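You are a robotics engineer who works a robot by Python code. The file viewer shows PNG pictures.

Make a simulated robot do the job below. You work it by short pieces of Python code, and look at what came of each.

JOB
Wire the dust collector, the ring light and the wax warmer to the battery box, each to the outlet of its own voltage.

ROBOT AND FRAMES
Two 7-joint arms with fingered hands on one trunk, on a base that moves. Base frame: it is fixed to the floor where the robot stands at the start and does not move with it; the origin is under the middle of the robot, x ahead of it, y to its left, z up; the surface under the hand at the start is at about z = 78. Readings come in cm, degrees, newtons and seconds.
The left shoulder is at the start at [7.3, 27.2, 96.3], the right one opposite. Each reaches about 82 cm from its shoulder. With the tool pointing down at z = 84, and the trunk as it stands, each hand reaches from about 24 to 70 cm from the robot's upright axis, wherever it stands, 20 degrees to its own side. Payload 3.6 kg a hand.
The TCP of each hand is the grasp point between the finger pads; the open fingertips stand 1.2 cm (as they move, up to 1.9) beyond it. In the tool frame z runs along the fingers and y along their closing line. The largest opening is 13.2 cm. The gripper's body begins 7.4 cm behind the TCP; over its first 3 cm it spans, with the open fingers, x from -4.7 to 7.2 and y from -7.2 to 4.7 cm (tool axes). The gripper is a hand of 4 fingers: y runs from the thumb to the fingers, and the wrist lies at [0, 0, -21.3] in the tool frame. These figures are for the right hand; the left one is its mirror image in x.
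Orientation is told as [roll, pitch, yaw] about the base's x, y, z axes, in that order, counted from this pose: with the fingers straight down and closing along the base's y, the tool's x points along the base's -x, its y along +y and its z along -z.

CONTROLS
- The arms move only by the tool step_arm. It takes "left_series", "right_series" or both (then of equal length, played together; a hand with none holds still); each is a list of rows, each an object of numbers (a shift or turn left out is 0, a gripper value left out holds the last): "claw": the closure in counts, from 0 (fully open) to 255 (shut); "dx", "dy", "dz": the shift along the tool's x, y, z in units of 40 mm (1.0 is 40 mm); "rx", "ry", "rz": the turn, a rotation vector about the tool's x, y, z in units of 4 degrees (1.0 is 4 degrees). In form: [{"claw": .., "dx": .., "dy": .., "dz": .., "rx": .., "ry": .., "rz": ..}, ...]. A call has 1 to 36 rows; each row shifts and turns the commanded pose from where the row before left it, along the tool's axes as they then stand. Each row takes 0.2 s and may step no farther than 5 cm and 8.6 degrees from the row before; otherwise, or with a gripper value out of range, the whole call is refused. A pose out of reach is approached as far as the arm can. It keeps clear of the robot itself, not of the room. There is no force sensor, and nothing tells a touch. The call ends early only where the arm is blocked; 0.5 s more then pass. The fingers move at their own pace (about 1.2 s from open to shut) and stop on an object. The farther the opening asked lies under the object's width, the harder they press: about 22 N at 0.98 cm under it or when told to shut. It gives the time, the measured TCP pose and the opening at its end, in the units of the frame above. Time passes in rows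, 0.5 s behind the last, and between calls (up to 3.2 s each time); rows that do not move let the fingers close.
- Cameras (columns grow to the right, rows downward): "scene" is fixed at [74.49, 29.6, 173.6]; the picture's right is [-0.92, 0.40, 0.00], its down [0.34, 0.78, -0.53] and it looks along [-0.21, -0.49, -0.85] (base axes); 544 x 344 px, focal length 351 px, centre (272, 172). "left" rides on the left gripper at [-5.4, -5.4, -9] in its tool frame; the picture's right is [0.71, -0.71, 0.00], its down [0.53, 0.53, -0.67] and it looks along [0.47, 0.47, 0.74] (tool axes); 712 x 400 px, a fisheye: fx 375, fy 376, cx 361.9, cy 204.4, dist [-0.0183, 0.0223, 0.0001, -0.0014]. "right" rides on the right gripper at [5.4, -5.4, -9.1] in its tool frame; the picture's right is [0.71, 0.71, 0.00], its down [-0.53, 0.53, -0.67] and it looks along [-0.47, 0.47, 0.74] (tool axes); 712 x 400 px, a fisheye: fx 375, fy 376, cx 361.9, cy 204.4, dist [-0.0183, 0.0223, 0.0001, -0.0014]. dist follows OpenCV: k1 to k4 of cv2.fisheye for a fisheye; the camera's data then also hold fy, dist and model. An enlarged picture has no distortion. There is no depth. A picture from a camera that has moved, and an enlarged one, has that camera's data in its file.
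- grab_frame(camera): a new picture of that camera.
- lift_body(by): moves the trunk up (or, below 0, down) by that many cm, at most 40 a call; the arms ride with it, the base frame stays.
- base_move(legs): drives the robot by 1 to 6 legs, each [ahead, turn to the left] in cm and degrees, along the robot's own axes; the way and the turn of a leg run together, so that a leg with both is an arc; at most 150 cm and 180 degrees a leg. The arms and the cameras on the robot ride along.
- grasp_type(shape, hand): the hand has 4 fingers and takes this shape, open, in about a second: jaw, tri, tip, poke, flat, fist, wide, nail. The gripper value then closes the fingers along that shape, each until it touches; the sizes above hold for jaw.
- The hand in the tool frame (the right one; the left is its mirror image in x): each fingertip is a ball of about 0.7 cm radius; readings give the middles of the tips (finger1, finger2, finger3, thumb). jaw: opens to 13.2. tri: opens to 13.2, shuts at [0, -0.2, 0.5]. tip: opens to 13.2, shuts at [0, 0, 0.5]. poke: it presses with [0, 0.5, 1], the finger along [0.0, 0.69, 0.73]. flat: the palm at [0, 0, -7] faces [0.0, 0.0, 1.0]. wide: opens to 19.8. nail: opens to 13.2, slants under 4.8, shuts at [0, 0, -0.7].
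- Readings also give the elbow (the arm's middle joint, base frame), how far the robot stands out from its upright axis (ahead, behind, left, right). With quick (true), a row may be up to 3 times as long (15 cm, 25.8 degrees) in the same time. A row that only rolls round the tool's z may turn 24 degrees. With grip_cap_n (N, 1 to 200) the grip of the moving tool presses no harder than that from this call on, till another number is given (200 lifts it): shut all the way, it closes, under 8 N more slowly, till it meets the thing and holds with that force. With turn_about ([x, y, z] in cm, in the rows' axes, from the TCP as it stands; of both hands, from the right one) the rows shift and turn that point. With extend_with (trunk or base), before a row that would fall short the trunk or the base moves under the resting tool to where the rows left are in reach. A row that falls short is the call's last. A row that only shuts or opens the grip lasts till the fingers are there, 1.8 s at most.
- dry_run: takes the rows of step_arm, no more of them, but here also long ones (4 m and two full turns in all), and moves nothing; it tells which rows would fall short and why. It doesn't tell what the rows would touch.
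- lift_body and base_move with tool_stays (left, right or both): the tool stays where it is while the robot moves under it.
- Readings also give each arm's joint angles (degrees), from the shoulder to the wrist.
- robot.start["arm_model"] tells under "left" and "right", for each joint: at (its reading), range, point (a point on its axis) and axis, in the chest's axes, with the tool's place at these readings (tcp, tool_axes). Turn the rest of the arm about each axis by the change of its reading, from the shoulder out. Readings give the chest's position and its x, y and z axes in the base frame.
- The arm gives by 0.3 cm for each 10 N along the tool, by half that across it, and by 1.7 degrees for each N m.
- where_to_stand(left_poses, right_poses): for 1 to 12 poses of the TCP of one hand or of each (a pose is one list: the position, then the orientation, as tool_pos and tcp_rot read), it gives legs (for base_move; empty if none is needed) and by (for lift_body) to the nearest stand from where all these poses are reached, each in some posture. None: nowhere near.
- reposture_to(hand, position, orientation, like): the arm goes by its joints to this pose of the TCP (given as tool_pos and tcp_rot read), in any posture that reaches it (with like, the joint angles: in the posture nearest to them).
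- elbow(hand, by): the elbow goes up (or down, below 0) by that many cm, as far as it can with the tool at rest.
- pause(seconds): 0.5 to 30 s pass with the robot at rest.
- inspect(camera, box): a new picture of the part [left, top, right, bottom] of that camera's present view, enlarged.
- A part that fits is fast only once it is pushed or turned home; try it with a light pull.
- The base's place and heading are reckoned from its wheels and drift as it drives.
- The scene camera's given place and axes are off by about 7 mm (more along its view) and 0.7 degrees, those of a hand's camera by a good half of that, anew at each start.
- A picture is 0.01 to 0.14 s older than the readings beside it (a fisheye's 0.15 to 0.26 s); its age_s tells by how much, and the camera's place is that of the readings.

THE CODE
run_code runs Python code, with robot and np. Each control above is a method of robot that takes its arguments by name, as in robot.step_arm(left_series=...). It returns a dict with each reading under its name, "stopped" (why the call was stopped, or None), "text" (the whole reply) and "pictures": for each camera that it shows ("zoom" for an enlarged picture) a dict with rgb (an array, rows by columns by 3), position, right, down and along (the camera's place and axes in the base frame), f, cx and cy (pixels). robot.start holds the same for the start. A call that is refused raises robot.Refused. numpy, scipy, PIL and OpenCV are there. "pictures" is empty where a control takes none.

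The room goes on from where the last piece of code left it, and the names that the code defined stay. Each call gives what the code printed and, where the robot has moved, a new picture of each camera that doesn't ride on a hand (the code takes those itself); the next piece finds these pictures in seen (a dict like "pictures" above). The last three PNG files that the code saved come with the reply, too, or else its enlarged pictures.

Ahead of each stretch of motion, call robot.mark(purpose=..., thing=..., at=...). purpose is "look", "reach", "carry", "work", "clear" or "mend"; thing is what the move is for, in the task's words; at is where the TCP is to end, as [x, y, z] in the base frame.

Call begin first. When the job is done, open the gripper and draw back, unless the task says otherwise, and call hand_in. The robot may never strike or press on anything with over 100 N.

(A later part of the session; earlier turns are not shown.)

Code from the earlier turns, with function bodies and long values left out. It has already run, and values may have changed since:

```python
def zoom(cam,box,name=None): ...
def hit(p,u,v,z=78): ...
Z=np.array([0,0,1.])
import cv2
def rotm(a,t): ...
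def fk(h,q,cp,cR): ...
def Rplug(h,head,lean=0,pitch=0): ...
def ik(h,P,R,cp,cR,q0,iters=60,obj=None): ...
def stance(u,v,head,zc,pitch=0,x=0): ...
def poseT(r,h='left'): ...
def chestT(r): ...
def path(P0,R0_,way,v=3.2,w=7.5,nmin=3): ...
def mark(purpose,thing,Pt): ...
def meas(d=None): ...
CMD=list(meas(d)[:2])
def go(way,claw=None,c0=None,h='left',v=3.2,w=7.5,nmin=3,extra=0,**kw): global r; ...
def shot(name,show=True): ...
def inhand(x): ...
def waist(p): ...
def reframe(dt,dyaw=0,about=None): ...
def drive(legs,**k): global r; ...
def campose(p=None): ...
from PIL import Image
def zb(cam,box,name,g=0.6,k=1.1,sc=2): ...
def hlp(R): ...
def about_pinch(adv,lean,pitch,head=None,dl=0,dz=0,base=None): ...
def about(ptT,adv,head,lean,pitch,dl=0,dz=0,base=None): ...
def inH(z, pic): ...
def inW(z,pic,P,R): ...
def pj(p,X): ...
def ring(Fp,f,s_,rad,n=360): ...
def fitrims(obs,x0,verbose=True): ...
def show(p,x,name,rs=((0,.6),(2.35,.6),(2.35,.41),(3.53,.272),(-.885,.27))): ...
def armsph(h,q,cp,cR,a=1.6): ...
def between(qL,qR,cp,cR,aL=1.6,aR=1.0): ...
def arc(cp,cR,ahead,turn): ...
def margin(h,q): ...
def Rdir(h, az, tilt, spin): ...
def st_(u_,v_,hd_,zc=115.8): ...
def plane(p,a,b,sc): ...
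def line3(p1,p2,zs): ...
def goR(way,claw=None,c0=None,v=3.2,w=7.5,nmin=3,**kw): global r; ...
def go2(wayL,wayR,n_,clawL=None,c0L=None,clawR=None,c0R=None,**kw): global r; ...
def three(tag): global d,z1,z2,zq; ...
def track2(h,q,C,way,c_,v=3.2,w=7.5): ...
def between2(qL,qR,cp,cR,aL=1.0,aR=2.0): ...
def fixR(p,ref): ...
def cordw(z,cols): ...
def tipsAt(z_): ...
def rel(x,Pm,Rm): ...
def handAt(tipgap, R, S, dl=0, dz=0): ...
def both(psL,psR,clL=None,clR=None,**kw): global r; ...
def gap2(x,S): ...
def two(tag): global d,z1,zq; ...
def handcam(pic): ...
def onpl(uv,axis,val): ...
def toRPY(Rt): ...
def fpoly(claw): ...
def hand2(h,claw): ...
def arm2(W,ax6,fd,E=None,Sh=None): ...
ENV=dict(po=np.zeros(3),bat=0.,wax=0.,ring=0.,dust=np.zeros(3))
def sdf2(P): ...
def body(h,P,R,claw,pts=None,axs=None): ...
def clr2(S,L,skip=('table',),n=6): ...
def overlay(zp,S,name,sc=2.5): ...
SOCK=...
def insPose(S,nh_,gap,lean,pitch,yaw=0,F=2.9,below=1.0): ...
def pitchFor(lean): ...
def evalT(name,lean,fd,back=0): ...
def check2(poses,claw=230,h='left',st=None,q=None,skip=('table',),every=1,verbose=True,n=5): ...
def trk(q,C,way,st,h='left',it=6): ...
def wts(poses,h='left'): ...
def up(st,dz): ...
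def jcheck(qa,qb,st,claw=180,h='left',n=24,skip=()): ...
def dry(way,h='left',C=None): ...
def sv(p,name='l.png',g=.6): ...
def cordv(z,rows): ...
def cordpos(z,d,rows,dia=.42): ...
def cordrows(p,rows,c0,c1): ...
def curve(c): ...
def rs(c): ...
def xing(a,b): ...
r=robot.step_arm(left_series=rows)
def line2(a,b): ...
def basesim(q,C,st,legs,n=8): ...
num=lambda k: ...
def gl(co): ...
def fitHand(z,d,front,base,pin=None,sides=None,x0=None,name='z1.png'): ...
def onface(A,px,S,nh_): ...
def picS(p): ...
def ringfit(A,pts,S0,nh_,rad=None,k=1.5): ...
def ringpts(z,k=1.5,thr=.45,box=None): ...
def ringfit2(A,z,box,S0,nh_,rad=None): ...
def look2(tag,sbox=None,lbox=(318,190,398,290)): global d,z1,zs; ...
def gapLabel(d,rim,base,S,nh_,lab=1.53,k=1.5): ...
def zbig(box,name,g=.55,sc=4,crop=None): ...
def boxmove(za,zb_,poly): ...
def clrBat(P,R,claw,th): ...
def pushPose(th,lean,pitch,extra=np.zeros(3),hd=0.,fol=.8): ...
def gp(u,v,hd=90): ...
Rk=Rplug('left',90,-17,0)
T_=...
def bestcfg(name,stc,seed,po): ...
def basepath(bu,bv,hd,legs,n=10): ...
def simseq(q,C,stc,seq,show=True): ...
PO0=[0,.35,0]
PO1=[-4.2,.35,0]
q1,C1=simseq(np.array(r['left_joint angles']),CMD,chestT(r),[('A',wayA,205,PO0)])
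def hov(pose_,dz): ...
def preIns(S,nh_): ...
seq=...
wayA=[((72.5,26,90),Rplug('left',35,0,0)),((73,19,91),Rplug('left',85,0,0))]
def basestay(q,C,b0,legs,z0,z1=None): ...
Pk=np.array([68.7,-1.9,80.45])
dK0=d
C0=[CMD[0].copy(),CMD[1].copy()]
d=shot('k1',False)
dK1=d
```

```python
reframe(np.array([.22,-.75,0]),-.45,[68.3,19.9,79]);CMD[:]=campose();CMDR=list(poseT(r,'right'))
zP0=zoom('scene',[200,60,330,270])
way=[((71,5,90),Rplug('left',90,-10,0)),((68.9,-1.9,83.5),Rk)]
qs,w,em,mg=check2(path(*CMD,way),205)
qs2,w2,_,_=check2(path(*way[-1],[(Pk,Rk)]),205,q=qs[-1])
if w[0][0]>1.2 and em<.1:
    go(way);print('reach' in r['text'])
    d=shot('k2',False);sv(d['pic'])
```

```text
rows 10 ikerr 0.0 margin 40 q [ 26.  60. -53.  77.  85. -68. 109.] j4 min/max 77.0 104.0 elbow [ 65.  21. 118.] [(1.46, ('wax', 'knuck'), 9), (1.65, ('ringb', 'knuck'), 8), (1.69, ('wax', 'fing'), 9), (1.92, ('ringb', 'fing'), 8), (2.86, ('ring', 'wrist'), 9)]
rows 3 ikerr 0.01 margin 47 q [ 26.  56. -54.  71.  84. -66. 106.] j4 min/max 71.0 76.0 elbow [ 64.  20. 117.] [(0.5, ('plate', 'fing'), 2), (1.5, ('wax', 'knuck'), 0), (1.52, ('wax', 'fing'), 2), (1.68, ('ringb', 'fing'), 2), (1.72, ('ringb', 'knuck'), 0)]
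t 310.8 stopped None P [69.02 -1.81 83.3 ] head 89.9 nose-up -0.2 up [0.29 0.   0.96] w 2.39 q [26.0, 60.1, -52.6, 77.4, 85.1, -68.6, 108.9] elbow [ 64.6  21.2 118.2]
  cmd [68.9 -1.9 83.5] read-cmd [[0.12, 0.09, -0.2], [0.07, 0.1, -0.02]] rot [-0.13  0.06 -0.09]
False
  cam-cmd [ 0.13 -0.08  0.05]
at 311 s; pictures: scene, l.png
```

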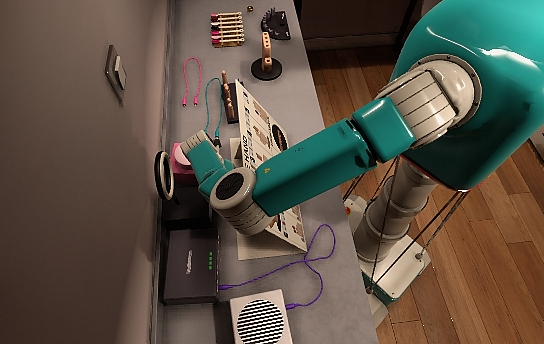

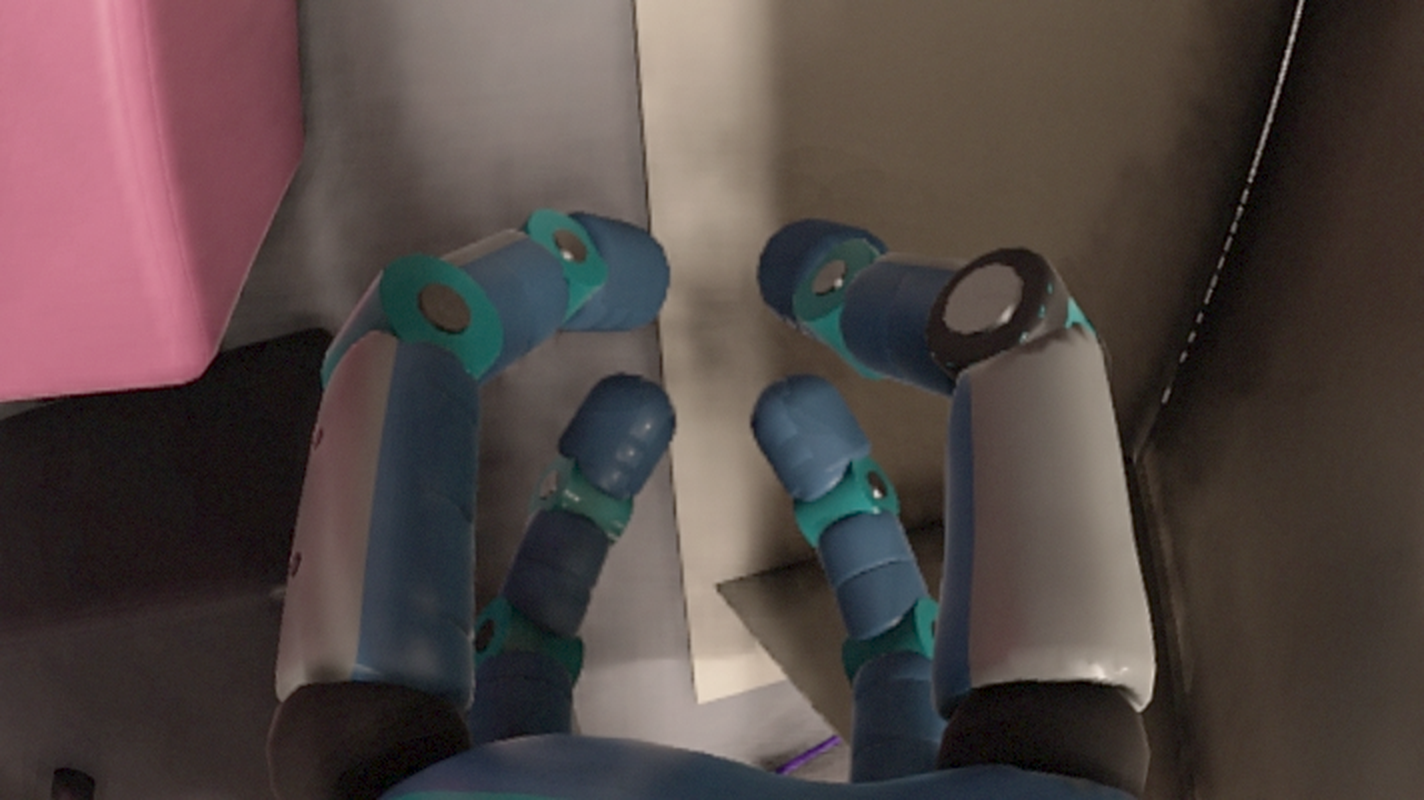

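```python
v=d['v'];E_=[hit(v,a/2,b/2,79.1).round(2) for a,b in((637,10),(651,225),(672,460),(697,703),(717,584))];print(E_)
print('wax corner',hit(v,303/2,150/2,78.9).round(2),hit(v,298/2,10/2,78.9).round(2))
ue=np.mean([E_[0][0],E_[1][0],E_[2][0]]);vc=E_[3][1]-20.95;print(ue,vc)
Pk=np.array([ue-.05,np.clip(vc,-2.4,-1.5),80.5]);print(Pk)
go([(Pk,Rk)],v=1.0);print(r['left_fingertips'])
d=shot('k3',False);z1=zb('left',[270,90,390,260],'z1.png',g=0.5,k=1.2,sc=1.5)
```

```text
[array([68.88, -6.58, 79.1 ]), array([68.83, -2.25, 79.1 ]), array([68.69,  4.39, 79.1 ]), array([68.44, 18.59, 79.1 ]), array([67.54, 10.38, 79.1 ])]
wax corner [75.09 -5.08 78.9 ] [74.61 -7.59 78.9 ]
68.8 -2.3599999999999994
[68.75 -2.36 80.5 ]
t 312.2 stopped None P [68.97 -2.44 80.51] head 89.9 nose-up -0.2 up [0.29 0.   0.96] w 2.39 q [26.2, 55.6, -53.4, 71.0, 83.9, -66.9, 106.0] elbow [ 64.   19.6 116.3]
  cmd [68.75 -2.36 80.5 ] read-cmd [[0.22, -0.08, 0.01], [0.1, 0.03, 0.12]] rot [-0.19  0.06 -0.13]
[[-1.86, -0.06, 0.48], [0.01, 1.83, 0.53], [1.92, 0.03, 0.6], [0.01, -1.98, 0.66]]
  cam-cmd [ 0.24 -0.08  0.05]
at 312 s; pictures: scene, z1.png
```

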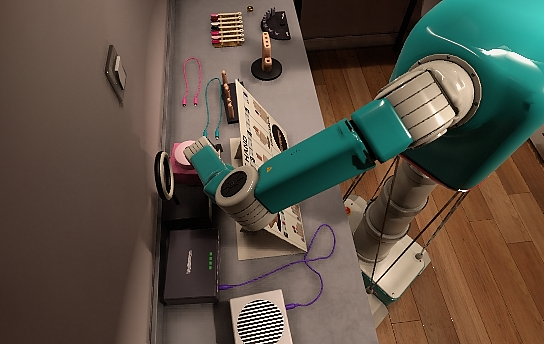

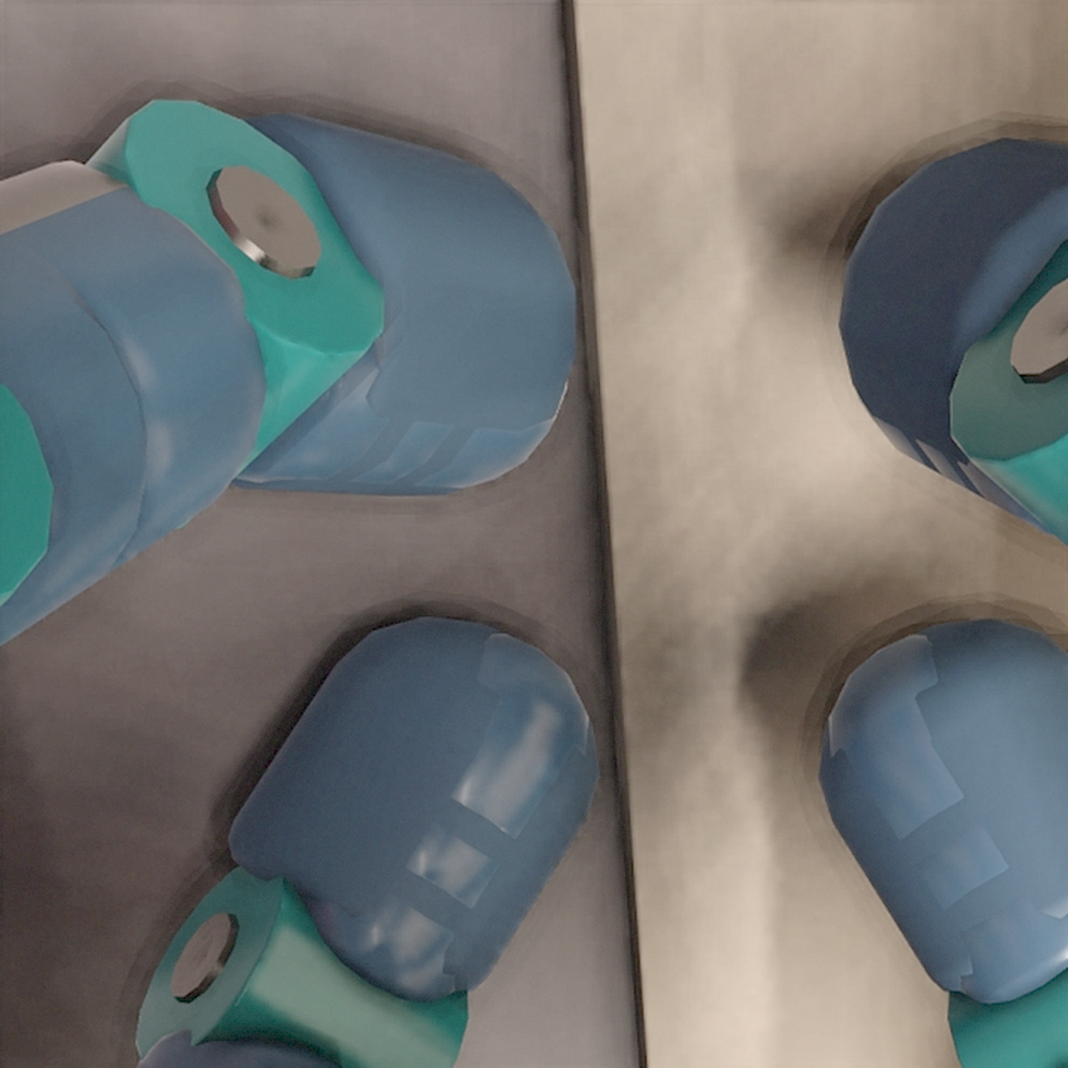

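```python
import inspect as _i
d=shot('rk0',show=False)
sv(d['pic'],'a.png')
zs=zb('scene',[200,60,330,270],'z3.png',.6,1.1,1.5)
s=robot.grab_frame(camera='scene')['pictures']['scene']
Image.fromarray(s['rgb']).resize((1088,688),Image.LANCZOS).save('s.png')
```

```text
cam-cmd [ 0.24 -0.08  0.05]
at 312 s; pictures: a.png, z3.png, s.png
```

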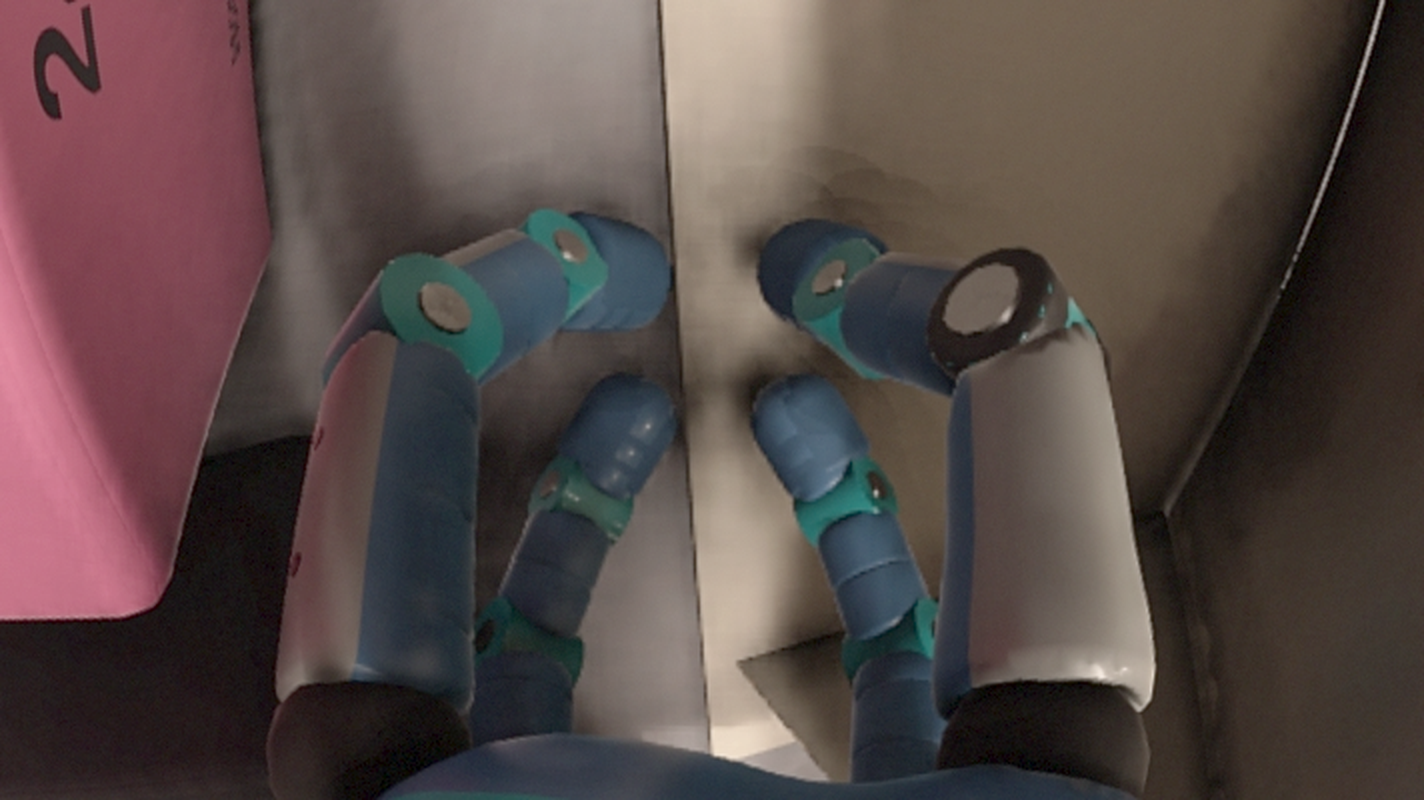

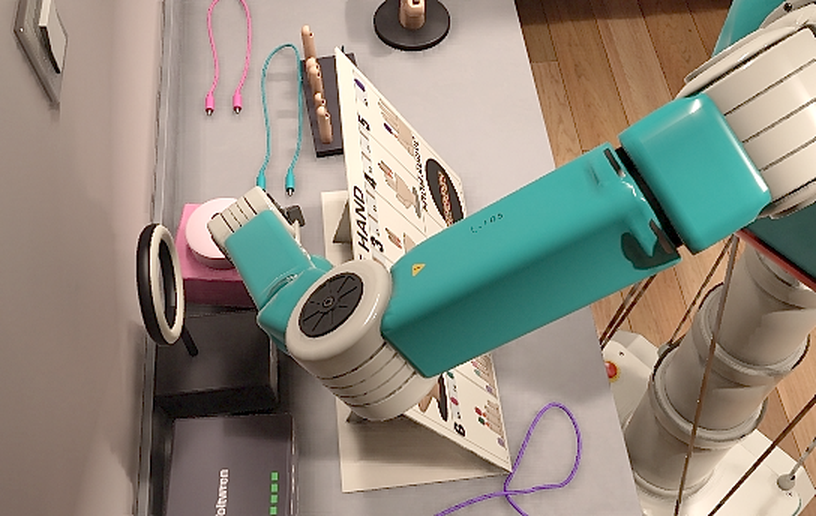

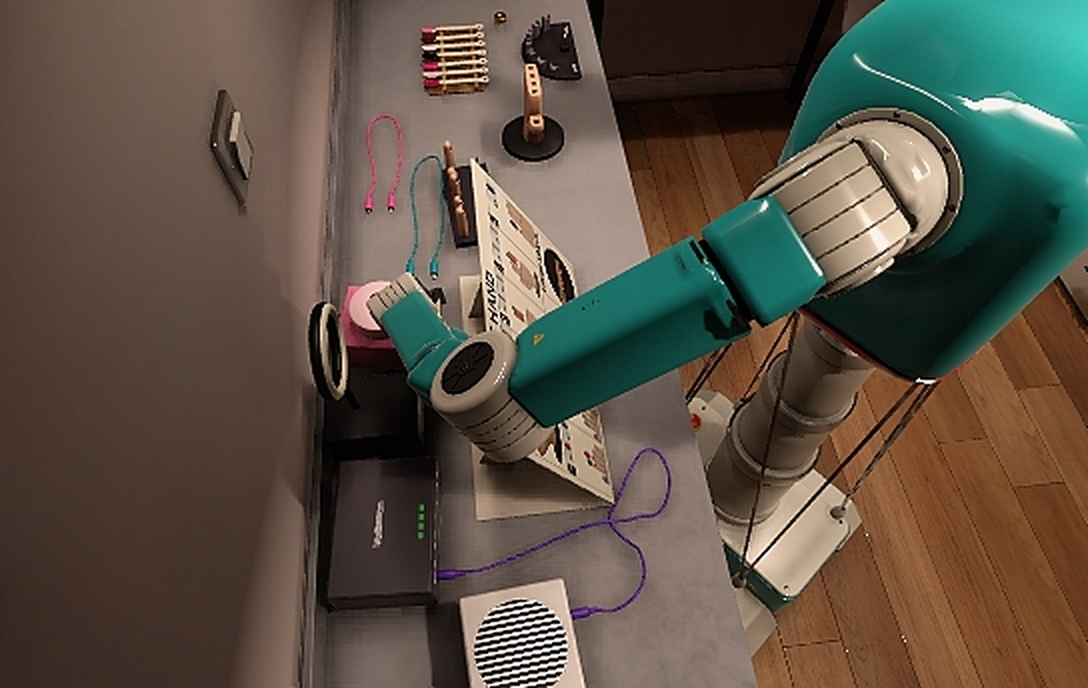

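```python
zP0=zoom('scene',[200,60,330,270])
zPa=zoom('scene',[225,215,325,275])
mark('work','poster (drawn a little forward to make room for the hand)',np.array([64.2,-2.36,80.45]))
go([(np.array([66.5,-2.36,80.45]),Rk)],v=0.6)
d=shot('rk1',show=False);sv(d['pic'],'a.png')
zP1=zb('scene',[200,60,330,270],'z3.png',.6,1.1,1.5)
zPb=zb('scene',[225,215,325,275],'z2.png',.6,1.1,1.5)
print(r['left_fingertips'])
```

```text
t 313.6 stopped None P [66.51 -2.45 80.44] head 89.8 nose-up -0.2 up [0.29 0.   0.96] w 2.48 q [24.4, 56.5, -53.9, 76.9, 81.6, -65.7, 111.0] elbow [ 63.6  20.2 116.3]
  cmd [66.5  -2.36 80.45] read-cmd [[0.01, -0.09, -0.01], [0.04, 0.04, 0.09]] rot [-0.21 -0.2  -0.17]
  cam-cmd [ 0.13 -0.17 -0.01]
[[-1.99, -0.05, 0.58], [0.05, 2.03, 0.46], [1.92, 0.03, 0.6], [0.01, -1.98, 0.66]]
at 314 s; pictures: scene, a.png, z3.png, z2.png
```

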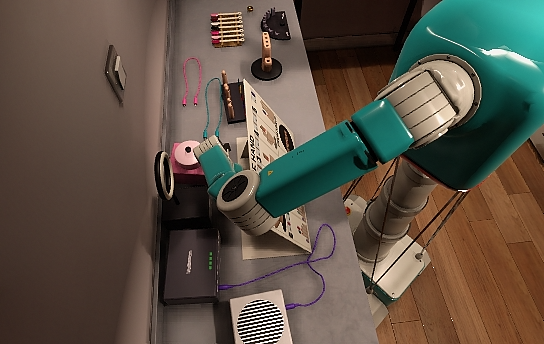

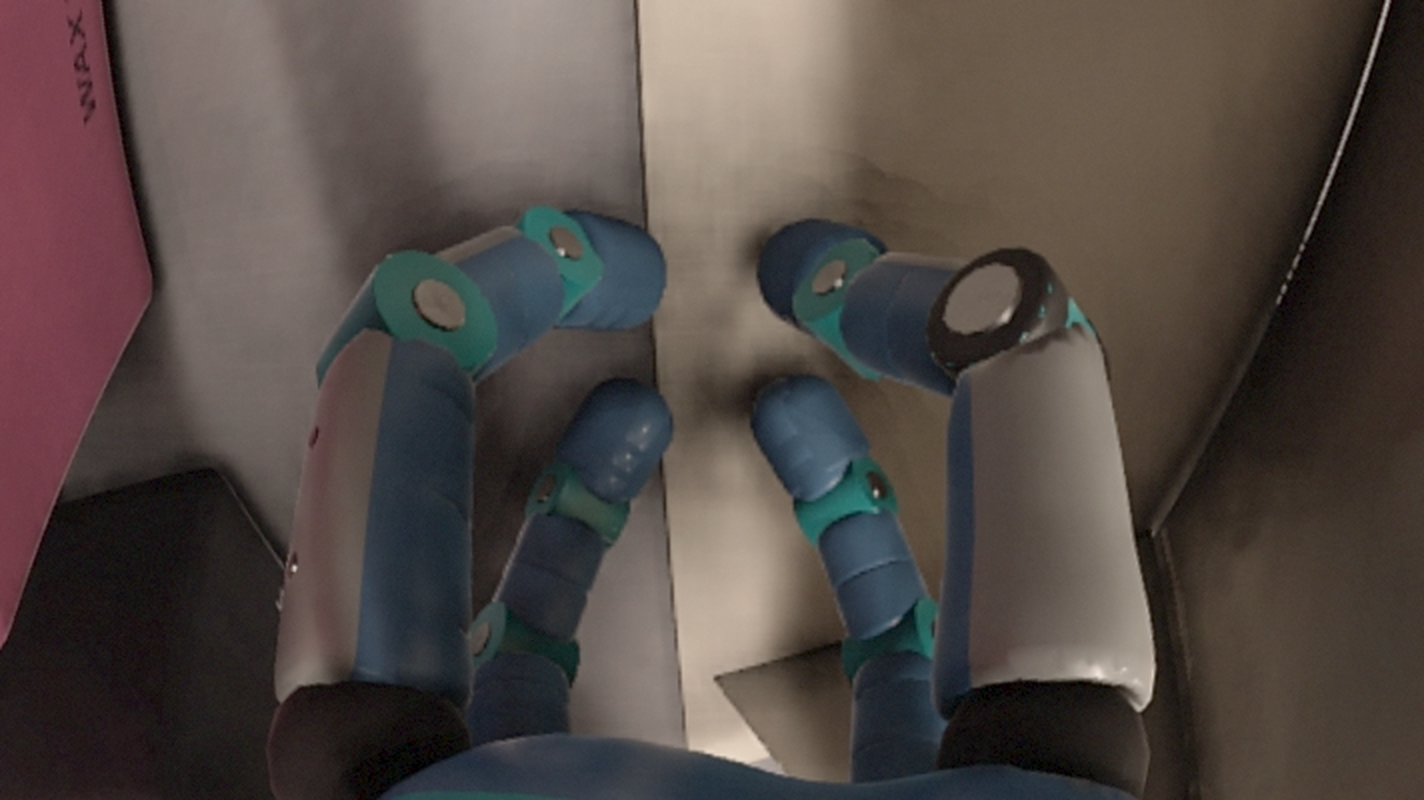

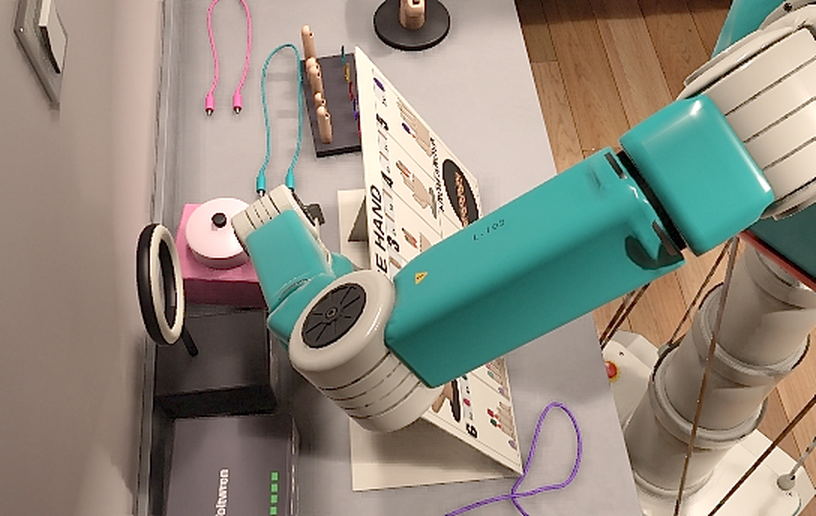

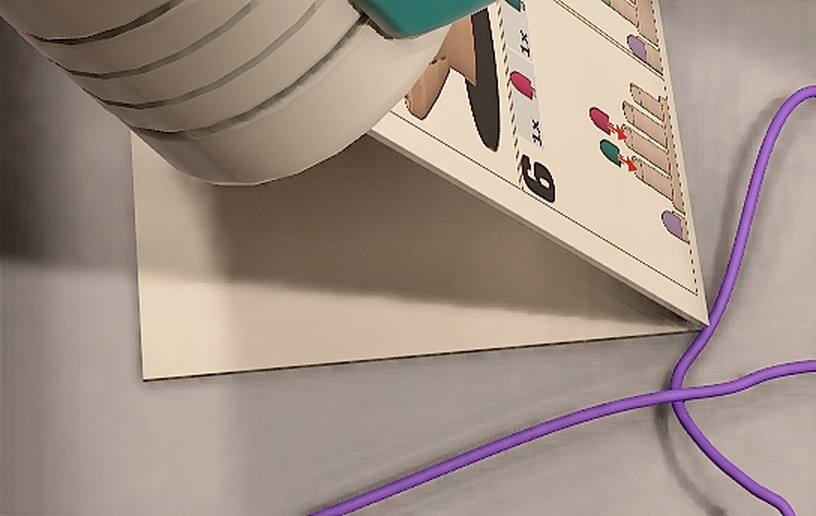

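```python
def corner(z,p,name=None,w=4):
    g=cv2.cvtColor(z['rgb'],cv2.COLOR_RGB2GRAY).astype(np.float32)
    c=cv2.cornerSubPix(g,np.array([[p]],np.float32),(w,w),(-1,-1),(3,40,.01))[0,0]
    return c
for z,pts in [(zP0,[(342/1.5,491/1.5),(320/1.5,193/1.5),(511/1.5,471/1.5)]),(zP1,[(353/1.5,490/1.5),(338/1.5,191/1.5),(522/1.5,474/1.5)])]:
    print([(corner(z,p).round(1).tolist(),hit(picS(z),*corner(z,p),79.1).round(2).tolist()) for p in pts])
ims=[]
for z in (zP0,zP1):
    im=np.clip((z['rgb']/255.)**.6*255*1.1,0,255).astype(np.uint8)
    ims.append(np.hstack([cv2.resize(im[105:155,195:255],None,fx=6,fy=6,interpolation=cv2.INTER_CUBIC),cv2.resize(im[294:344,210:270],None,fx=6,fy=6,interpolation=cv2.INTER_CUBIC),cv2.resize(im[290:340,315:375],None,fx=6,fy=6,interpolation=cv2.INTER_CUBIC)]))
Image.fromarray(np.vstack(ims)).save('a.png')
```

```text
[([227.8000030517578, 327.5], [68.63, 19.06, 79.1]), ([213.60000610351562, 127.80000305175781], [69.17, -23.57, 79.1]), ([341.3999938964844, 314.79998779296875], [49.21, 18.93, 79.1])]
[([234.89999389648438, 326.6000061035156], [67.45, 19.02, 79.1]), ([224.5, 126.69999694824219], [66.91, -23.63, 79.1]), ([348.8999938964844, 316.79998779296875], [47.99, 19.41, 79.1])]
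at 314 s; pictures: a.png
```

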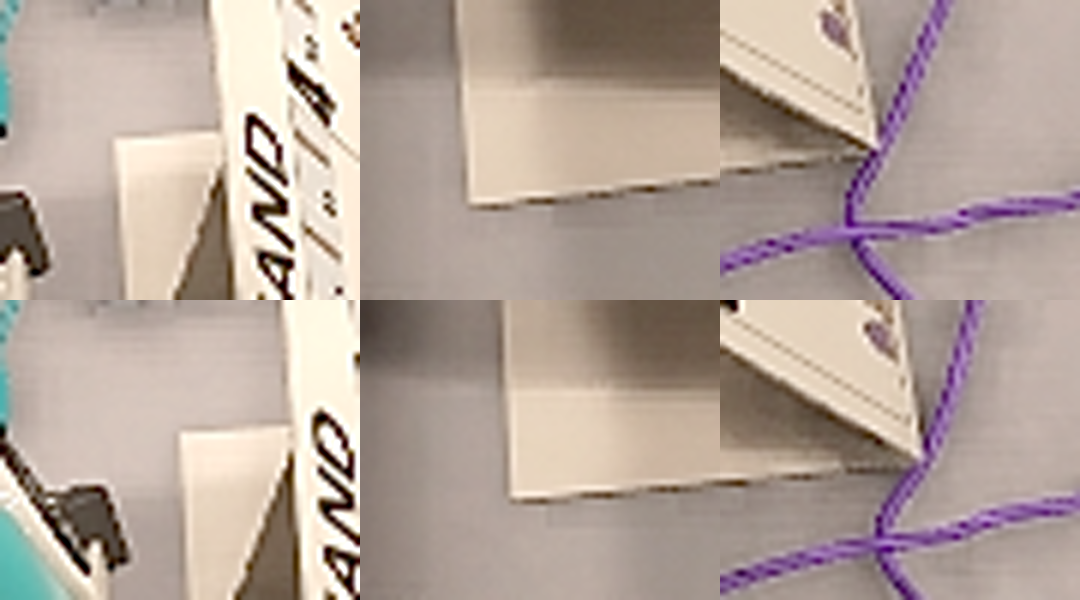

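```python
Rk2=Rplug('left',92.5,-17,0)
go([(np.array([65.0,-1.9,80.45]),Rk2)],v=0.6)
zP2=zb('scene',[200,60,330,270],'z3.png',.6,1.1,1.5)
def corner2(z0,z,p,R=9):
    g0=cv2.cvtColor(z0['rgb'],cv2.COLOR_RGB2GRAY);g=cv2.cvtColor(z['rgb'],cv2.COLOR_RGB2GRAY)
    x,y=int(round(p[0])),int(round(p[1]));T=g0[y-R:y+R+1,x-R:x+R-3]
    y0=max(y-R-8,0);x0=x-R-5
    M=cv2.matchTemplate(g[y0:min(y+R+9,g.shape[0]),x0:x+R+30],T,cv2.TM_CCOEFF_NORMED);j,i=np.unravel_index(M.argmax(),M.shape)
    q=np.array(p)+[x0+i-(x-R),y0+j-(y-R)]
    return corner(z,q),M.max()
for p in [(227.8,327.5),(213.6,127.8)]:
    q,m=corner2(zP0,zP2,p);print(q,m,(hit(picS(zP2),*q,79.1)-hit(picS(zP0),*p,79.1)).round(2))
d=shot('rk2',show=False);sv(d['pic'],'a.png');print(r['left_fingertips'])
```

```text
t 315.0 stopped None P [65.06 -1.89 80.36] head 92.3 nose-up -0.0 up [0.29 0.01 0.96] w 2.38 q [23.2, 58.4, -55.3, 81.5, 81.2, -63.4, 116.5] elbow [ 63.4  21.4 116.9]
  cmd [65.   -1.9  80.45] read-cmd [[0.06, 0.01, -0.09], [0.07, 0.07, 0.21]] rot [-0.05 -0.21 -0.15]
[245.82 327.78] 0.9759017 [-3.02  0.38  0.  ]
[231.74 127.77] 0.98650074 [-3.75  0.4  -0.  ]
  cam-cmd [ 0.07 -0.09  0.06]
[[-1.93, 0.03, 0.52], [0.03, 1.9, 0.6], [1.92, 0.03, 0.6], [0.01, -1.98, 0.66]]
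at 315 s; pictures: scene, z3.png, a.png
```

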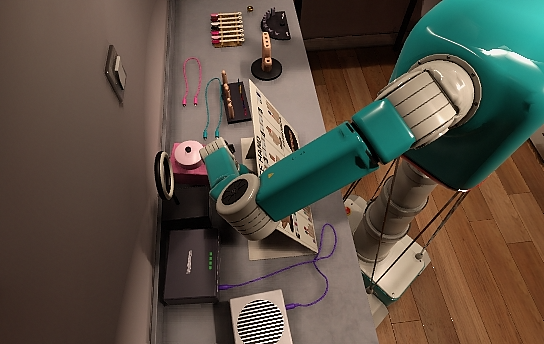

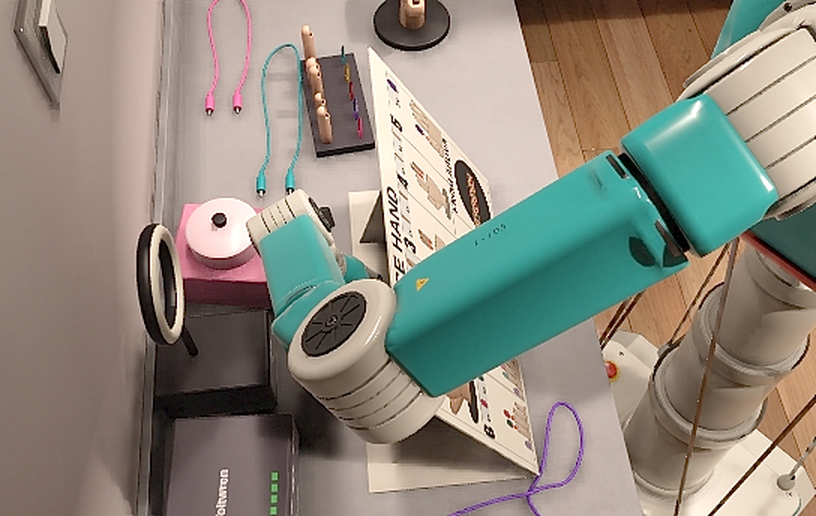

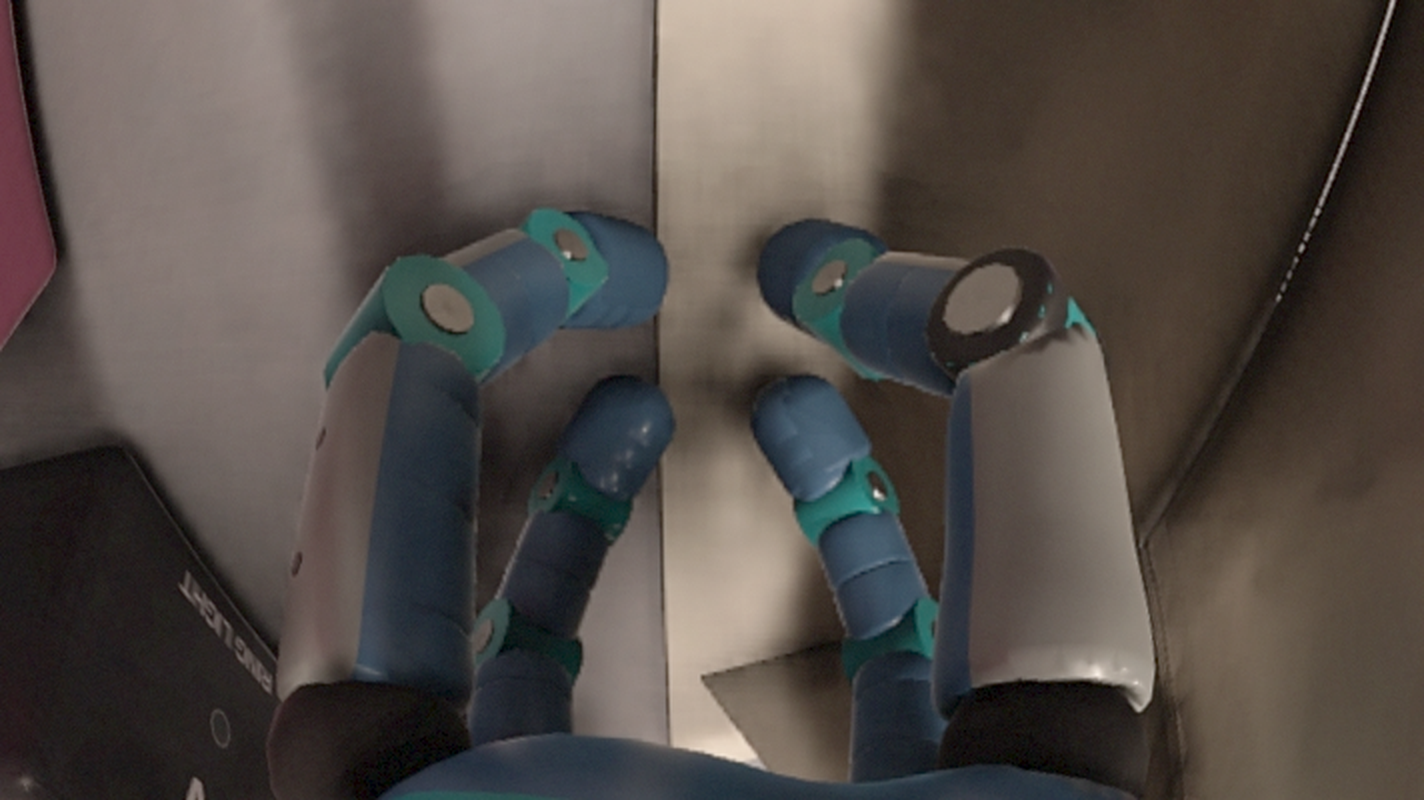

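```python
Rk3=Rplug('left',93.5,-17,0)
go([(np.array([64.4,-1.9,80.45]),Rk3)],v=0.3)
zP3=zb('scene',[200,60,330,270],'z3.png',.6,1.1,1.5)
for p in [(227.8,327.5),(213.6,127.8)]:
    q,m=corner2(zP0,zP3,p);print(q,m,(hit(picS(zP3),*q,79.1)-hit(picS(zP0),*p,79.1)).round(2))
print(r['left_fingertips'])
print(ENV,PO0,PO1);print(SOCK);print(T_.keys())
```

```text
t 316.3 stopped None P [64.45 -1.96 80.46] head 93.4 nose-up 0.0 up [0.29 0.02 0.96] w 2.43 q [22.6, 58.6, -55.3, 82.9, 80.4, -62.9, 118.7] elbow [ 63.7  21.5 117.3]
  cmd [64.4  -1.9  80.45] read-cmd [[0.05, -0.06, 0.01], [0.12, 0.12, 0.16]] rot [ 0.05 -0.38 -0.11]
[249.58 327.55] 0.9601733 [-3.66  0.4   0.  ]
[234.48 127.63] 0.98067695 [-4.32  0.42  0.  ]
[[-1.93, 0.03, 0.52], [-0.03, 2.04, 0.49], [1.92, 0.03, 0.6], [0.01, -1.98, 0.66]]
{'po': array([0.  , 0.35, 0.  ]), 'bat': 0.6, 'wax': 0.0, 'ring': 0.0, 'dust': array([0., 0., 0.])} [0, 0.35, 0] [-4.2, 0.35, 0]
{'ring': (array([75.43,  3.56, 82.25]), 0, 'ringb'), 'wax': (array([ 74.25, -10.4 ,  82.25]), -10, 'wax'), 'b1': (array([73.05, 14.33, 82.25]), 0, 'bat'), 'b2': (array([73.05, 18.31, 82.25]), 0, 'bat'), 'b4': (array([73.06, 26.26, 82.25]), 0, 'bat')}
dict_keys(['rake', 'tealA', 'tealB', 'ring', 'b1', 'pinkA', 'pinkB', 'wax', 'b2'])
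at 316 s; pictures: scene, z3.png
```

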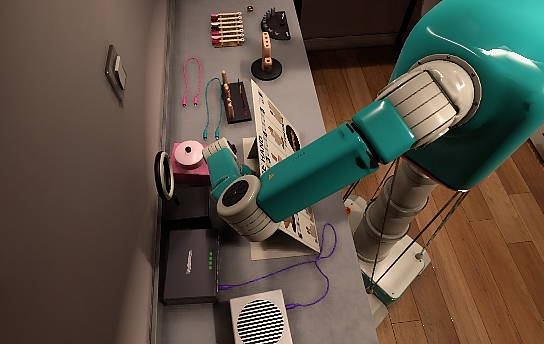

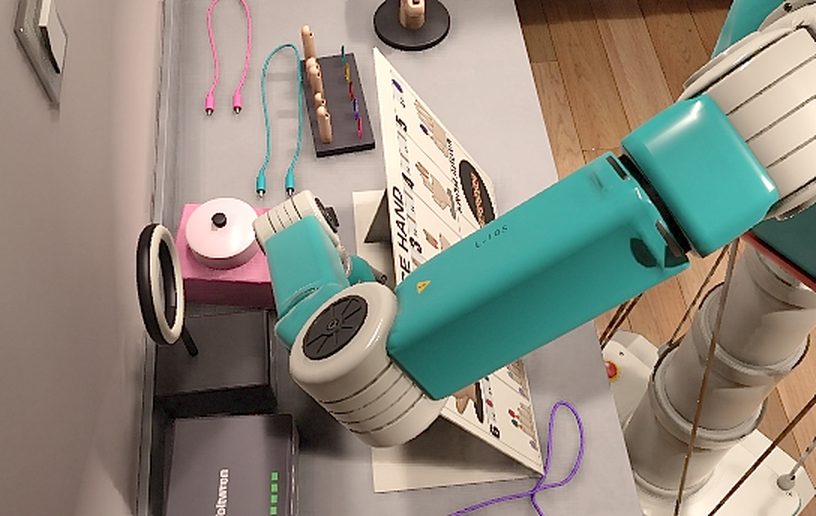

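```python
PO1=[-3.9,0.7,0];ENV['po']=np.array(PO1)
for k_,v_ in T_.items(): print(k_,v_[0].round(2),np.round(hlp(v_[1]),1) if callable(hlp) else '')
for name,way,claw,po in seq: print(name,claw,po,[(w_[0].round(1).tolist(),np.round(hlp(w_[1]),0).tolist()) for w_ in way])
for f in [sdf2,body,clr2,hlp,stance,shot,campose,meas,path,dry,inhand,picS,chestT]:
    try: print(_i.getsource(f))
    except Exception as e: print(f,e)
```

```text
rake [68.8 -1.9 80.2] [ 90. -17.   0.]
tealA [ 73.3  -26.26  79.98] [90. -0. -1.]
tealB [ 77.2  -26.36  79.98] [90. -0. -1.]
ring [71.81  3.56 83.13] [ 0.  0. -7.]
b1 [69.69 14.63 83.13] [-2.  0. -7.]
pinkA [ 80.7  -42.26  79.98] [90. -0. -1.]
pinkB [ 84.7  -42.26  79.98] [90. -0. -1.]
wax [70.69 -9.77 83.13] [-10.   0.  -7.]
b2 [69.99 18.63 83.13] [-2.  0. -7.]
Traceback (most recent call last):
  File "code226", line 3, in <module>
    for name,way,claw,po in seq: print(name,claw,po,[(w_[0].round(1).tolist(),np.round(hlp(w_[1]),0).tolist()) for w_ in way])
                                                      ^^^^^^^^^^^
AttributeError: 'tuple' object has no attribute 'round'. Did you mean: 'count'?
at 316 s; pictures: none, as the robot has not moved
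```

```python
print(type(seq),len(seq))
for it in seq:
    try:
        name,way,claw,po=it
        print(name,claw,po,[(np.round(w_[0],1).tolist(),np.round(hlp(w_[1]),0).tolist()) for w_ in way])
    except Exception as e: print('??',str(it)[:1500])
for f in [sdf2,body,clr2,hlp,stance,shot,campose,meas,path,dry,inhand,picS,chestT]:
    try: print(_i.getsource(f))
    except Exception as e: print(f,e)
```

```text
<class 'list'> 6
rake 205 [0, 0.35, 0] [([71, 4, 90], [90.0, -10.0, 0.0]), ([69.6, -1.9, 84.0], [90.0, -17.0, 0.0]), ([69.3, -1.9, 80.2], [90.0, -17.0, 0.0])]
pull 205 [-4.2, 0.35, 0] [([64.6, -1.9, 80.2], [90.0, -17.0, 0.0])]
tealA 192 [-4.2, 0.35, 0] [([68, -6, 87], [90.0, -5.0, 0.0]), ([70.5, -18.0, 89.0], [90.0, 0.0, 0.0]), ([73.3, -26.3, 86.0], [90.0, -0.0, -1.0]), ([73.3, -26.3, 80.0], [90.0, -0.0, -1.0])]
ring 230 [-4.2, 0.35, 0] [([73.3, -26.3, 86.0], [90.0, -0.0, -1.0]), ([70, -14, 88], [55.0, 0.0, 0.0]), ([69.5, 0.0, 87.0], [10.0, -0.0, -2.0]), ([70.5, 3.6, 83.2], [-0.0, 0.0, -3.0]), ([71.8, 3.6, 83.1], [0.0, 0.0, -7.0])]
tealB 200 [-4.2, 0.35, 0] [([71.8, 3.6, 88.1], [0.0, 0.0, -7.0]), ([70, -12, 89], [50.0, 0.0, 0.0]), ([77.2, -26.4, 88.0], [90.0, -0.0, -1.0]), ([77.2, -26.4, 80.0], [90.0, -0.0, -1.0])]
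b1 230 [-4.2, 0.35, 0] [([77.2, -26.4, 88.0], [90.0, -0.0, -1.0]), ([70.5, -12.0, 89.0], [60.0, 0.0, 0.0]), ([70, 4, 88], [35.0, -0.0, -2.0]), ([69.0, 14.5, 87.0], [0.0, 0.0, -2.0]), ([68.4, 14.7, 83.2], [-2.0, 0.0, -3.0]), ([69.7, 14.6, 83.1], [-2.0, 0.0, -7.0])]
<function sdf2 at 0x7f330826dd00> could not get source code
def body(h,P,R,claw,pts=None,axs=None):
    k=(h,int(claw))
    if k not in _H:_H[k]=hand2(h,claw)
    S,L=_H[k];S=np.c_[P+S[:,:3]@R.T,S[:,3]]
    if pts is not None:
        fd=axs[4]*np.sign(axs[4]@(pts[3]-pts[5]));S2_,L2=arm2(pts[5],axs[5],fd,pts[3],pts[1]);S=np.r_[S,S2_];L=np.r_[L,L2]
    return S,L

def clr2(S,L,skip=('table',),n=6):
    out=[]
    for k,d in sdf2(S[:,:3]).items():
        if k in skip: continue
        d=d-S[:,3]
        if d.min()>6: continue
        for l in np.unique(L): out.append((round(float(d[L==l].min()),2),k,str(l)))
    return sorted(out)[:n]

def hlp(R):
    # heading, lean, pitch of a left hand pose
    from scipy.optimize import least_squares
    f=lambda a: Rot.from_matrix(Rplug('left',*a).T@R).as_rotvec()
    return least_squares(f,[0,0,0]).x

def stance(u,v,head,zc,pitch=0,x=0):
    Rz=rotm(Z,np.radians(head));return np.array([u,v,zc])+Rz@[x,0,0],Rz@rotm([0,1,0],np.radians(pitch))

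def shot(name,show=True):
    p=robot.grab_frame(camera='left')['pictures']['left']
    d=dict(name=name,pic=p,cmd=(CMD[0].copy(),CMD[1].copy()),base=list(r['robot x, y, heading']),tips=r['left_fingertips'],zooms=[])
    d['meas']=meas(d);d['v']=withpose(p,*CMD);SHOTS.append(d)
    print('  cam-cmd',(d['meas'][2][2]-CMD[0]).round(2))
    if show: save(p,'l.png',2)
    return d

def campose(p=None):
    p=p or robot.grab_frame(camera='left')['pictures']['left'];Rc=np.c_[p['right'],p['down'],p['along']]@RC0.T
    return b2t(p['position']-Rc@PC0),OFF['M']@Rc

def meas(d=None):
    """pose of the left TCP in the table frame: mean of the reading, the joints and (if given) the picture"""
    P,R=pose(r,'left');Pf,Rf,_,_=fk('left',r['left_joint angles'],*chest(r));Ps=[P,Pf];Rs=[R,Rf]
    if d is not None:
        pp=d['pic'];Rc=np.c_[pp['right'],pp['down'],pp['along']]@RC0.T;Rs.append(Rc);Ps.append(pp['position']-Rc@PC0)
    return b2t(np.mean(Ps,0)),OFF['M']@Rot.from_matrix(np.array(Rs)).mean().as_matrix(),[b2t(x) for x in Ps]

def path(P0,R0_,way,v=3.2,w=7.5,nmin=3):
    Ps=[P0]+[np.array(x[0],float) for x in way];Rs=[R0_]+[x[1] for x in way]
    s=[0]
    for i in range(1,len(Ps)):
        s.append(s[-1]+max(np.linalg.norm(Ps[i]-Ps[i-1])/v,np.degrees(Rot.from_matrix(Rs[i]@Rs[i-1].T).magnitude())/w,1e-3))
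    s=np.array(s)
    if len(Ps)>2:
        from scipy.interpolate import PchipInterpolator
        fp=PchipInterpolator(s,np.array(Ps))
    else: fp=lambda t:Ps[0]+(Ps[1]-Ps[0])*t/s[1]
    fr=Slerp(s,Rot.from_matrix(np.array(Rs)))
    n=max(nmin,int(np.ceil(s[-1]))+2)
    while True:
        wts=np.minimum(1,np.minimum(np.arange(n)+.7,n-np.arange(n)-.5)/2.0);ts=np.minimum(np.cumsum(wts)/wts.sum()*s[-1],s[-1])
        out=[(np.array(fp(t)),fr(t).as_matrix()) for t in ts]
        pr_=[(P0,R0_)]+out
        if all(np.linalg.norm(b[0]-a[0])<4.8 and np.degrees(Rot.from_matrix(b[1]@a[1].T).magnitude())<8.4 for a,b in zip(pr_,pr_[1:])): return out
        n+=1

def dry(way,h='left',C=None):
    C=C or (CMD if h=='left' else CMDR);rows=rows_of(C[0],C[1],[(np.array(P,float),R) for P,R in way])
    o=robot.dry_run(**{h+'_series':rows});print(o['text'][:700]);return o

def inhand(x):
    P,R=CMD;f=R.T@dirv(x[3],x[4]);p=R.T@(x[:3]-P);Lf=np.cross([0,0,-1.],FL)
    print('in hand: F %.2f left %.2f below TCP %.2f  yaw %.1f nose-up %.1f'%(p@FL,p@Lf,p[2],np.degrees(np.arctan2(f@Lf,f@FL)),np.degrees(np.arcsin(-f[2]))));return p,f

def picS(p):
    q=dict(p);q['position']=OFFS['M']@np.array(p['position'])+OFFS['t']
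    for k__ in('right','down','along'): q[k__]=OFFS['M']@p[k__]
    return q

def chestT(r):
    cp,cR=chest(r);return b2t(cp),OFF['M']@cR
at 316 s; pictures: none, as the robot has not moved
```

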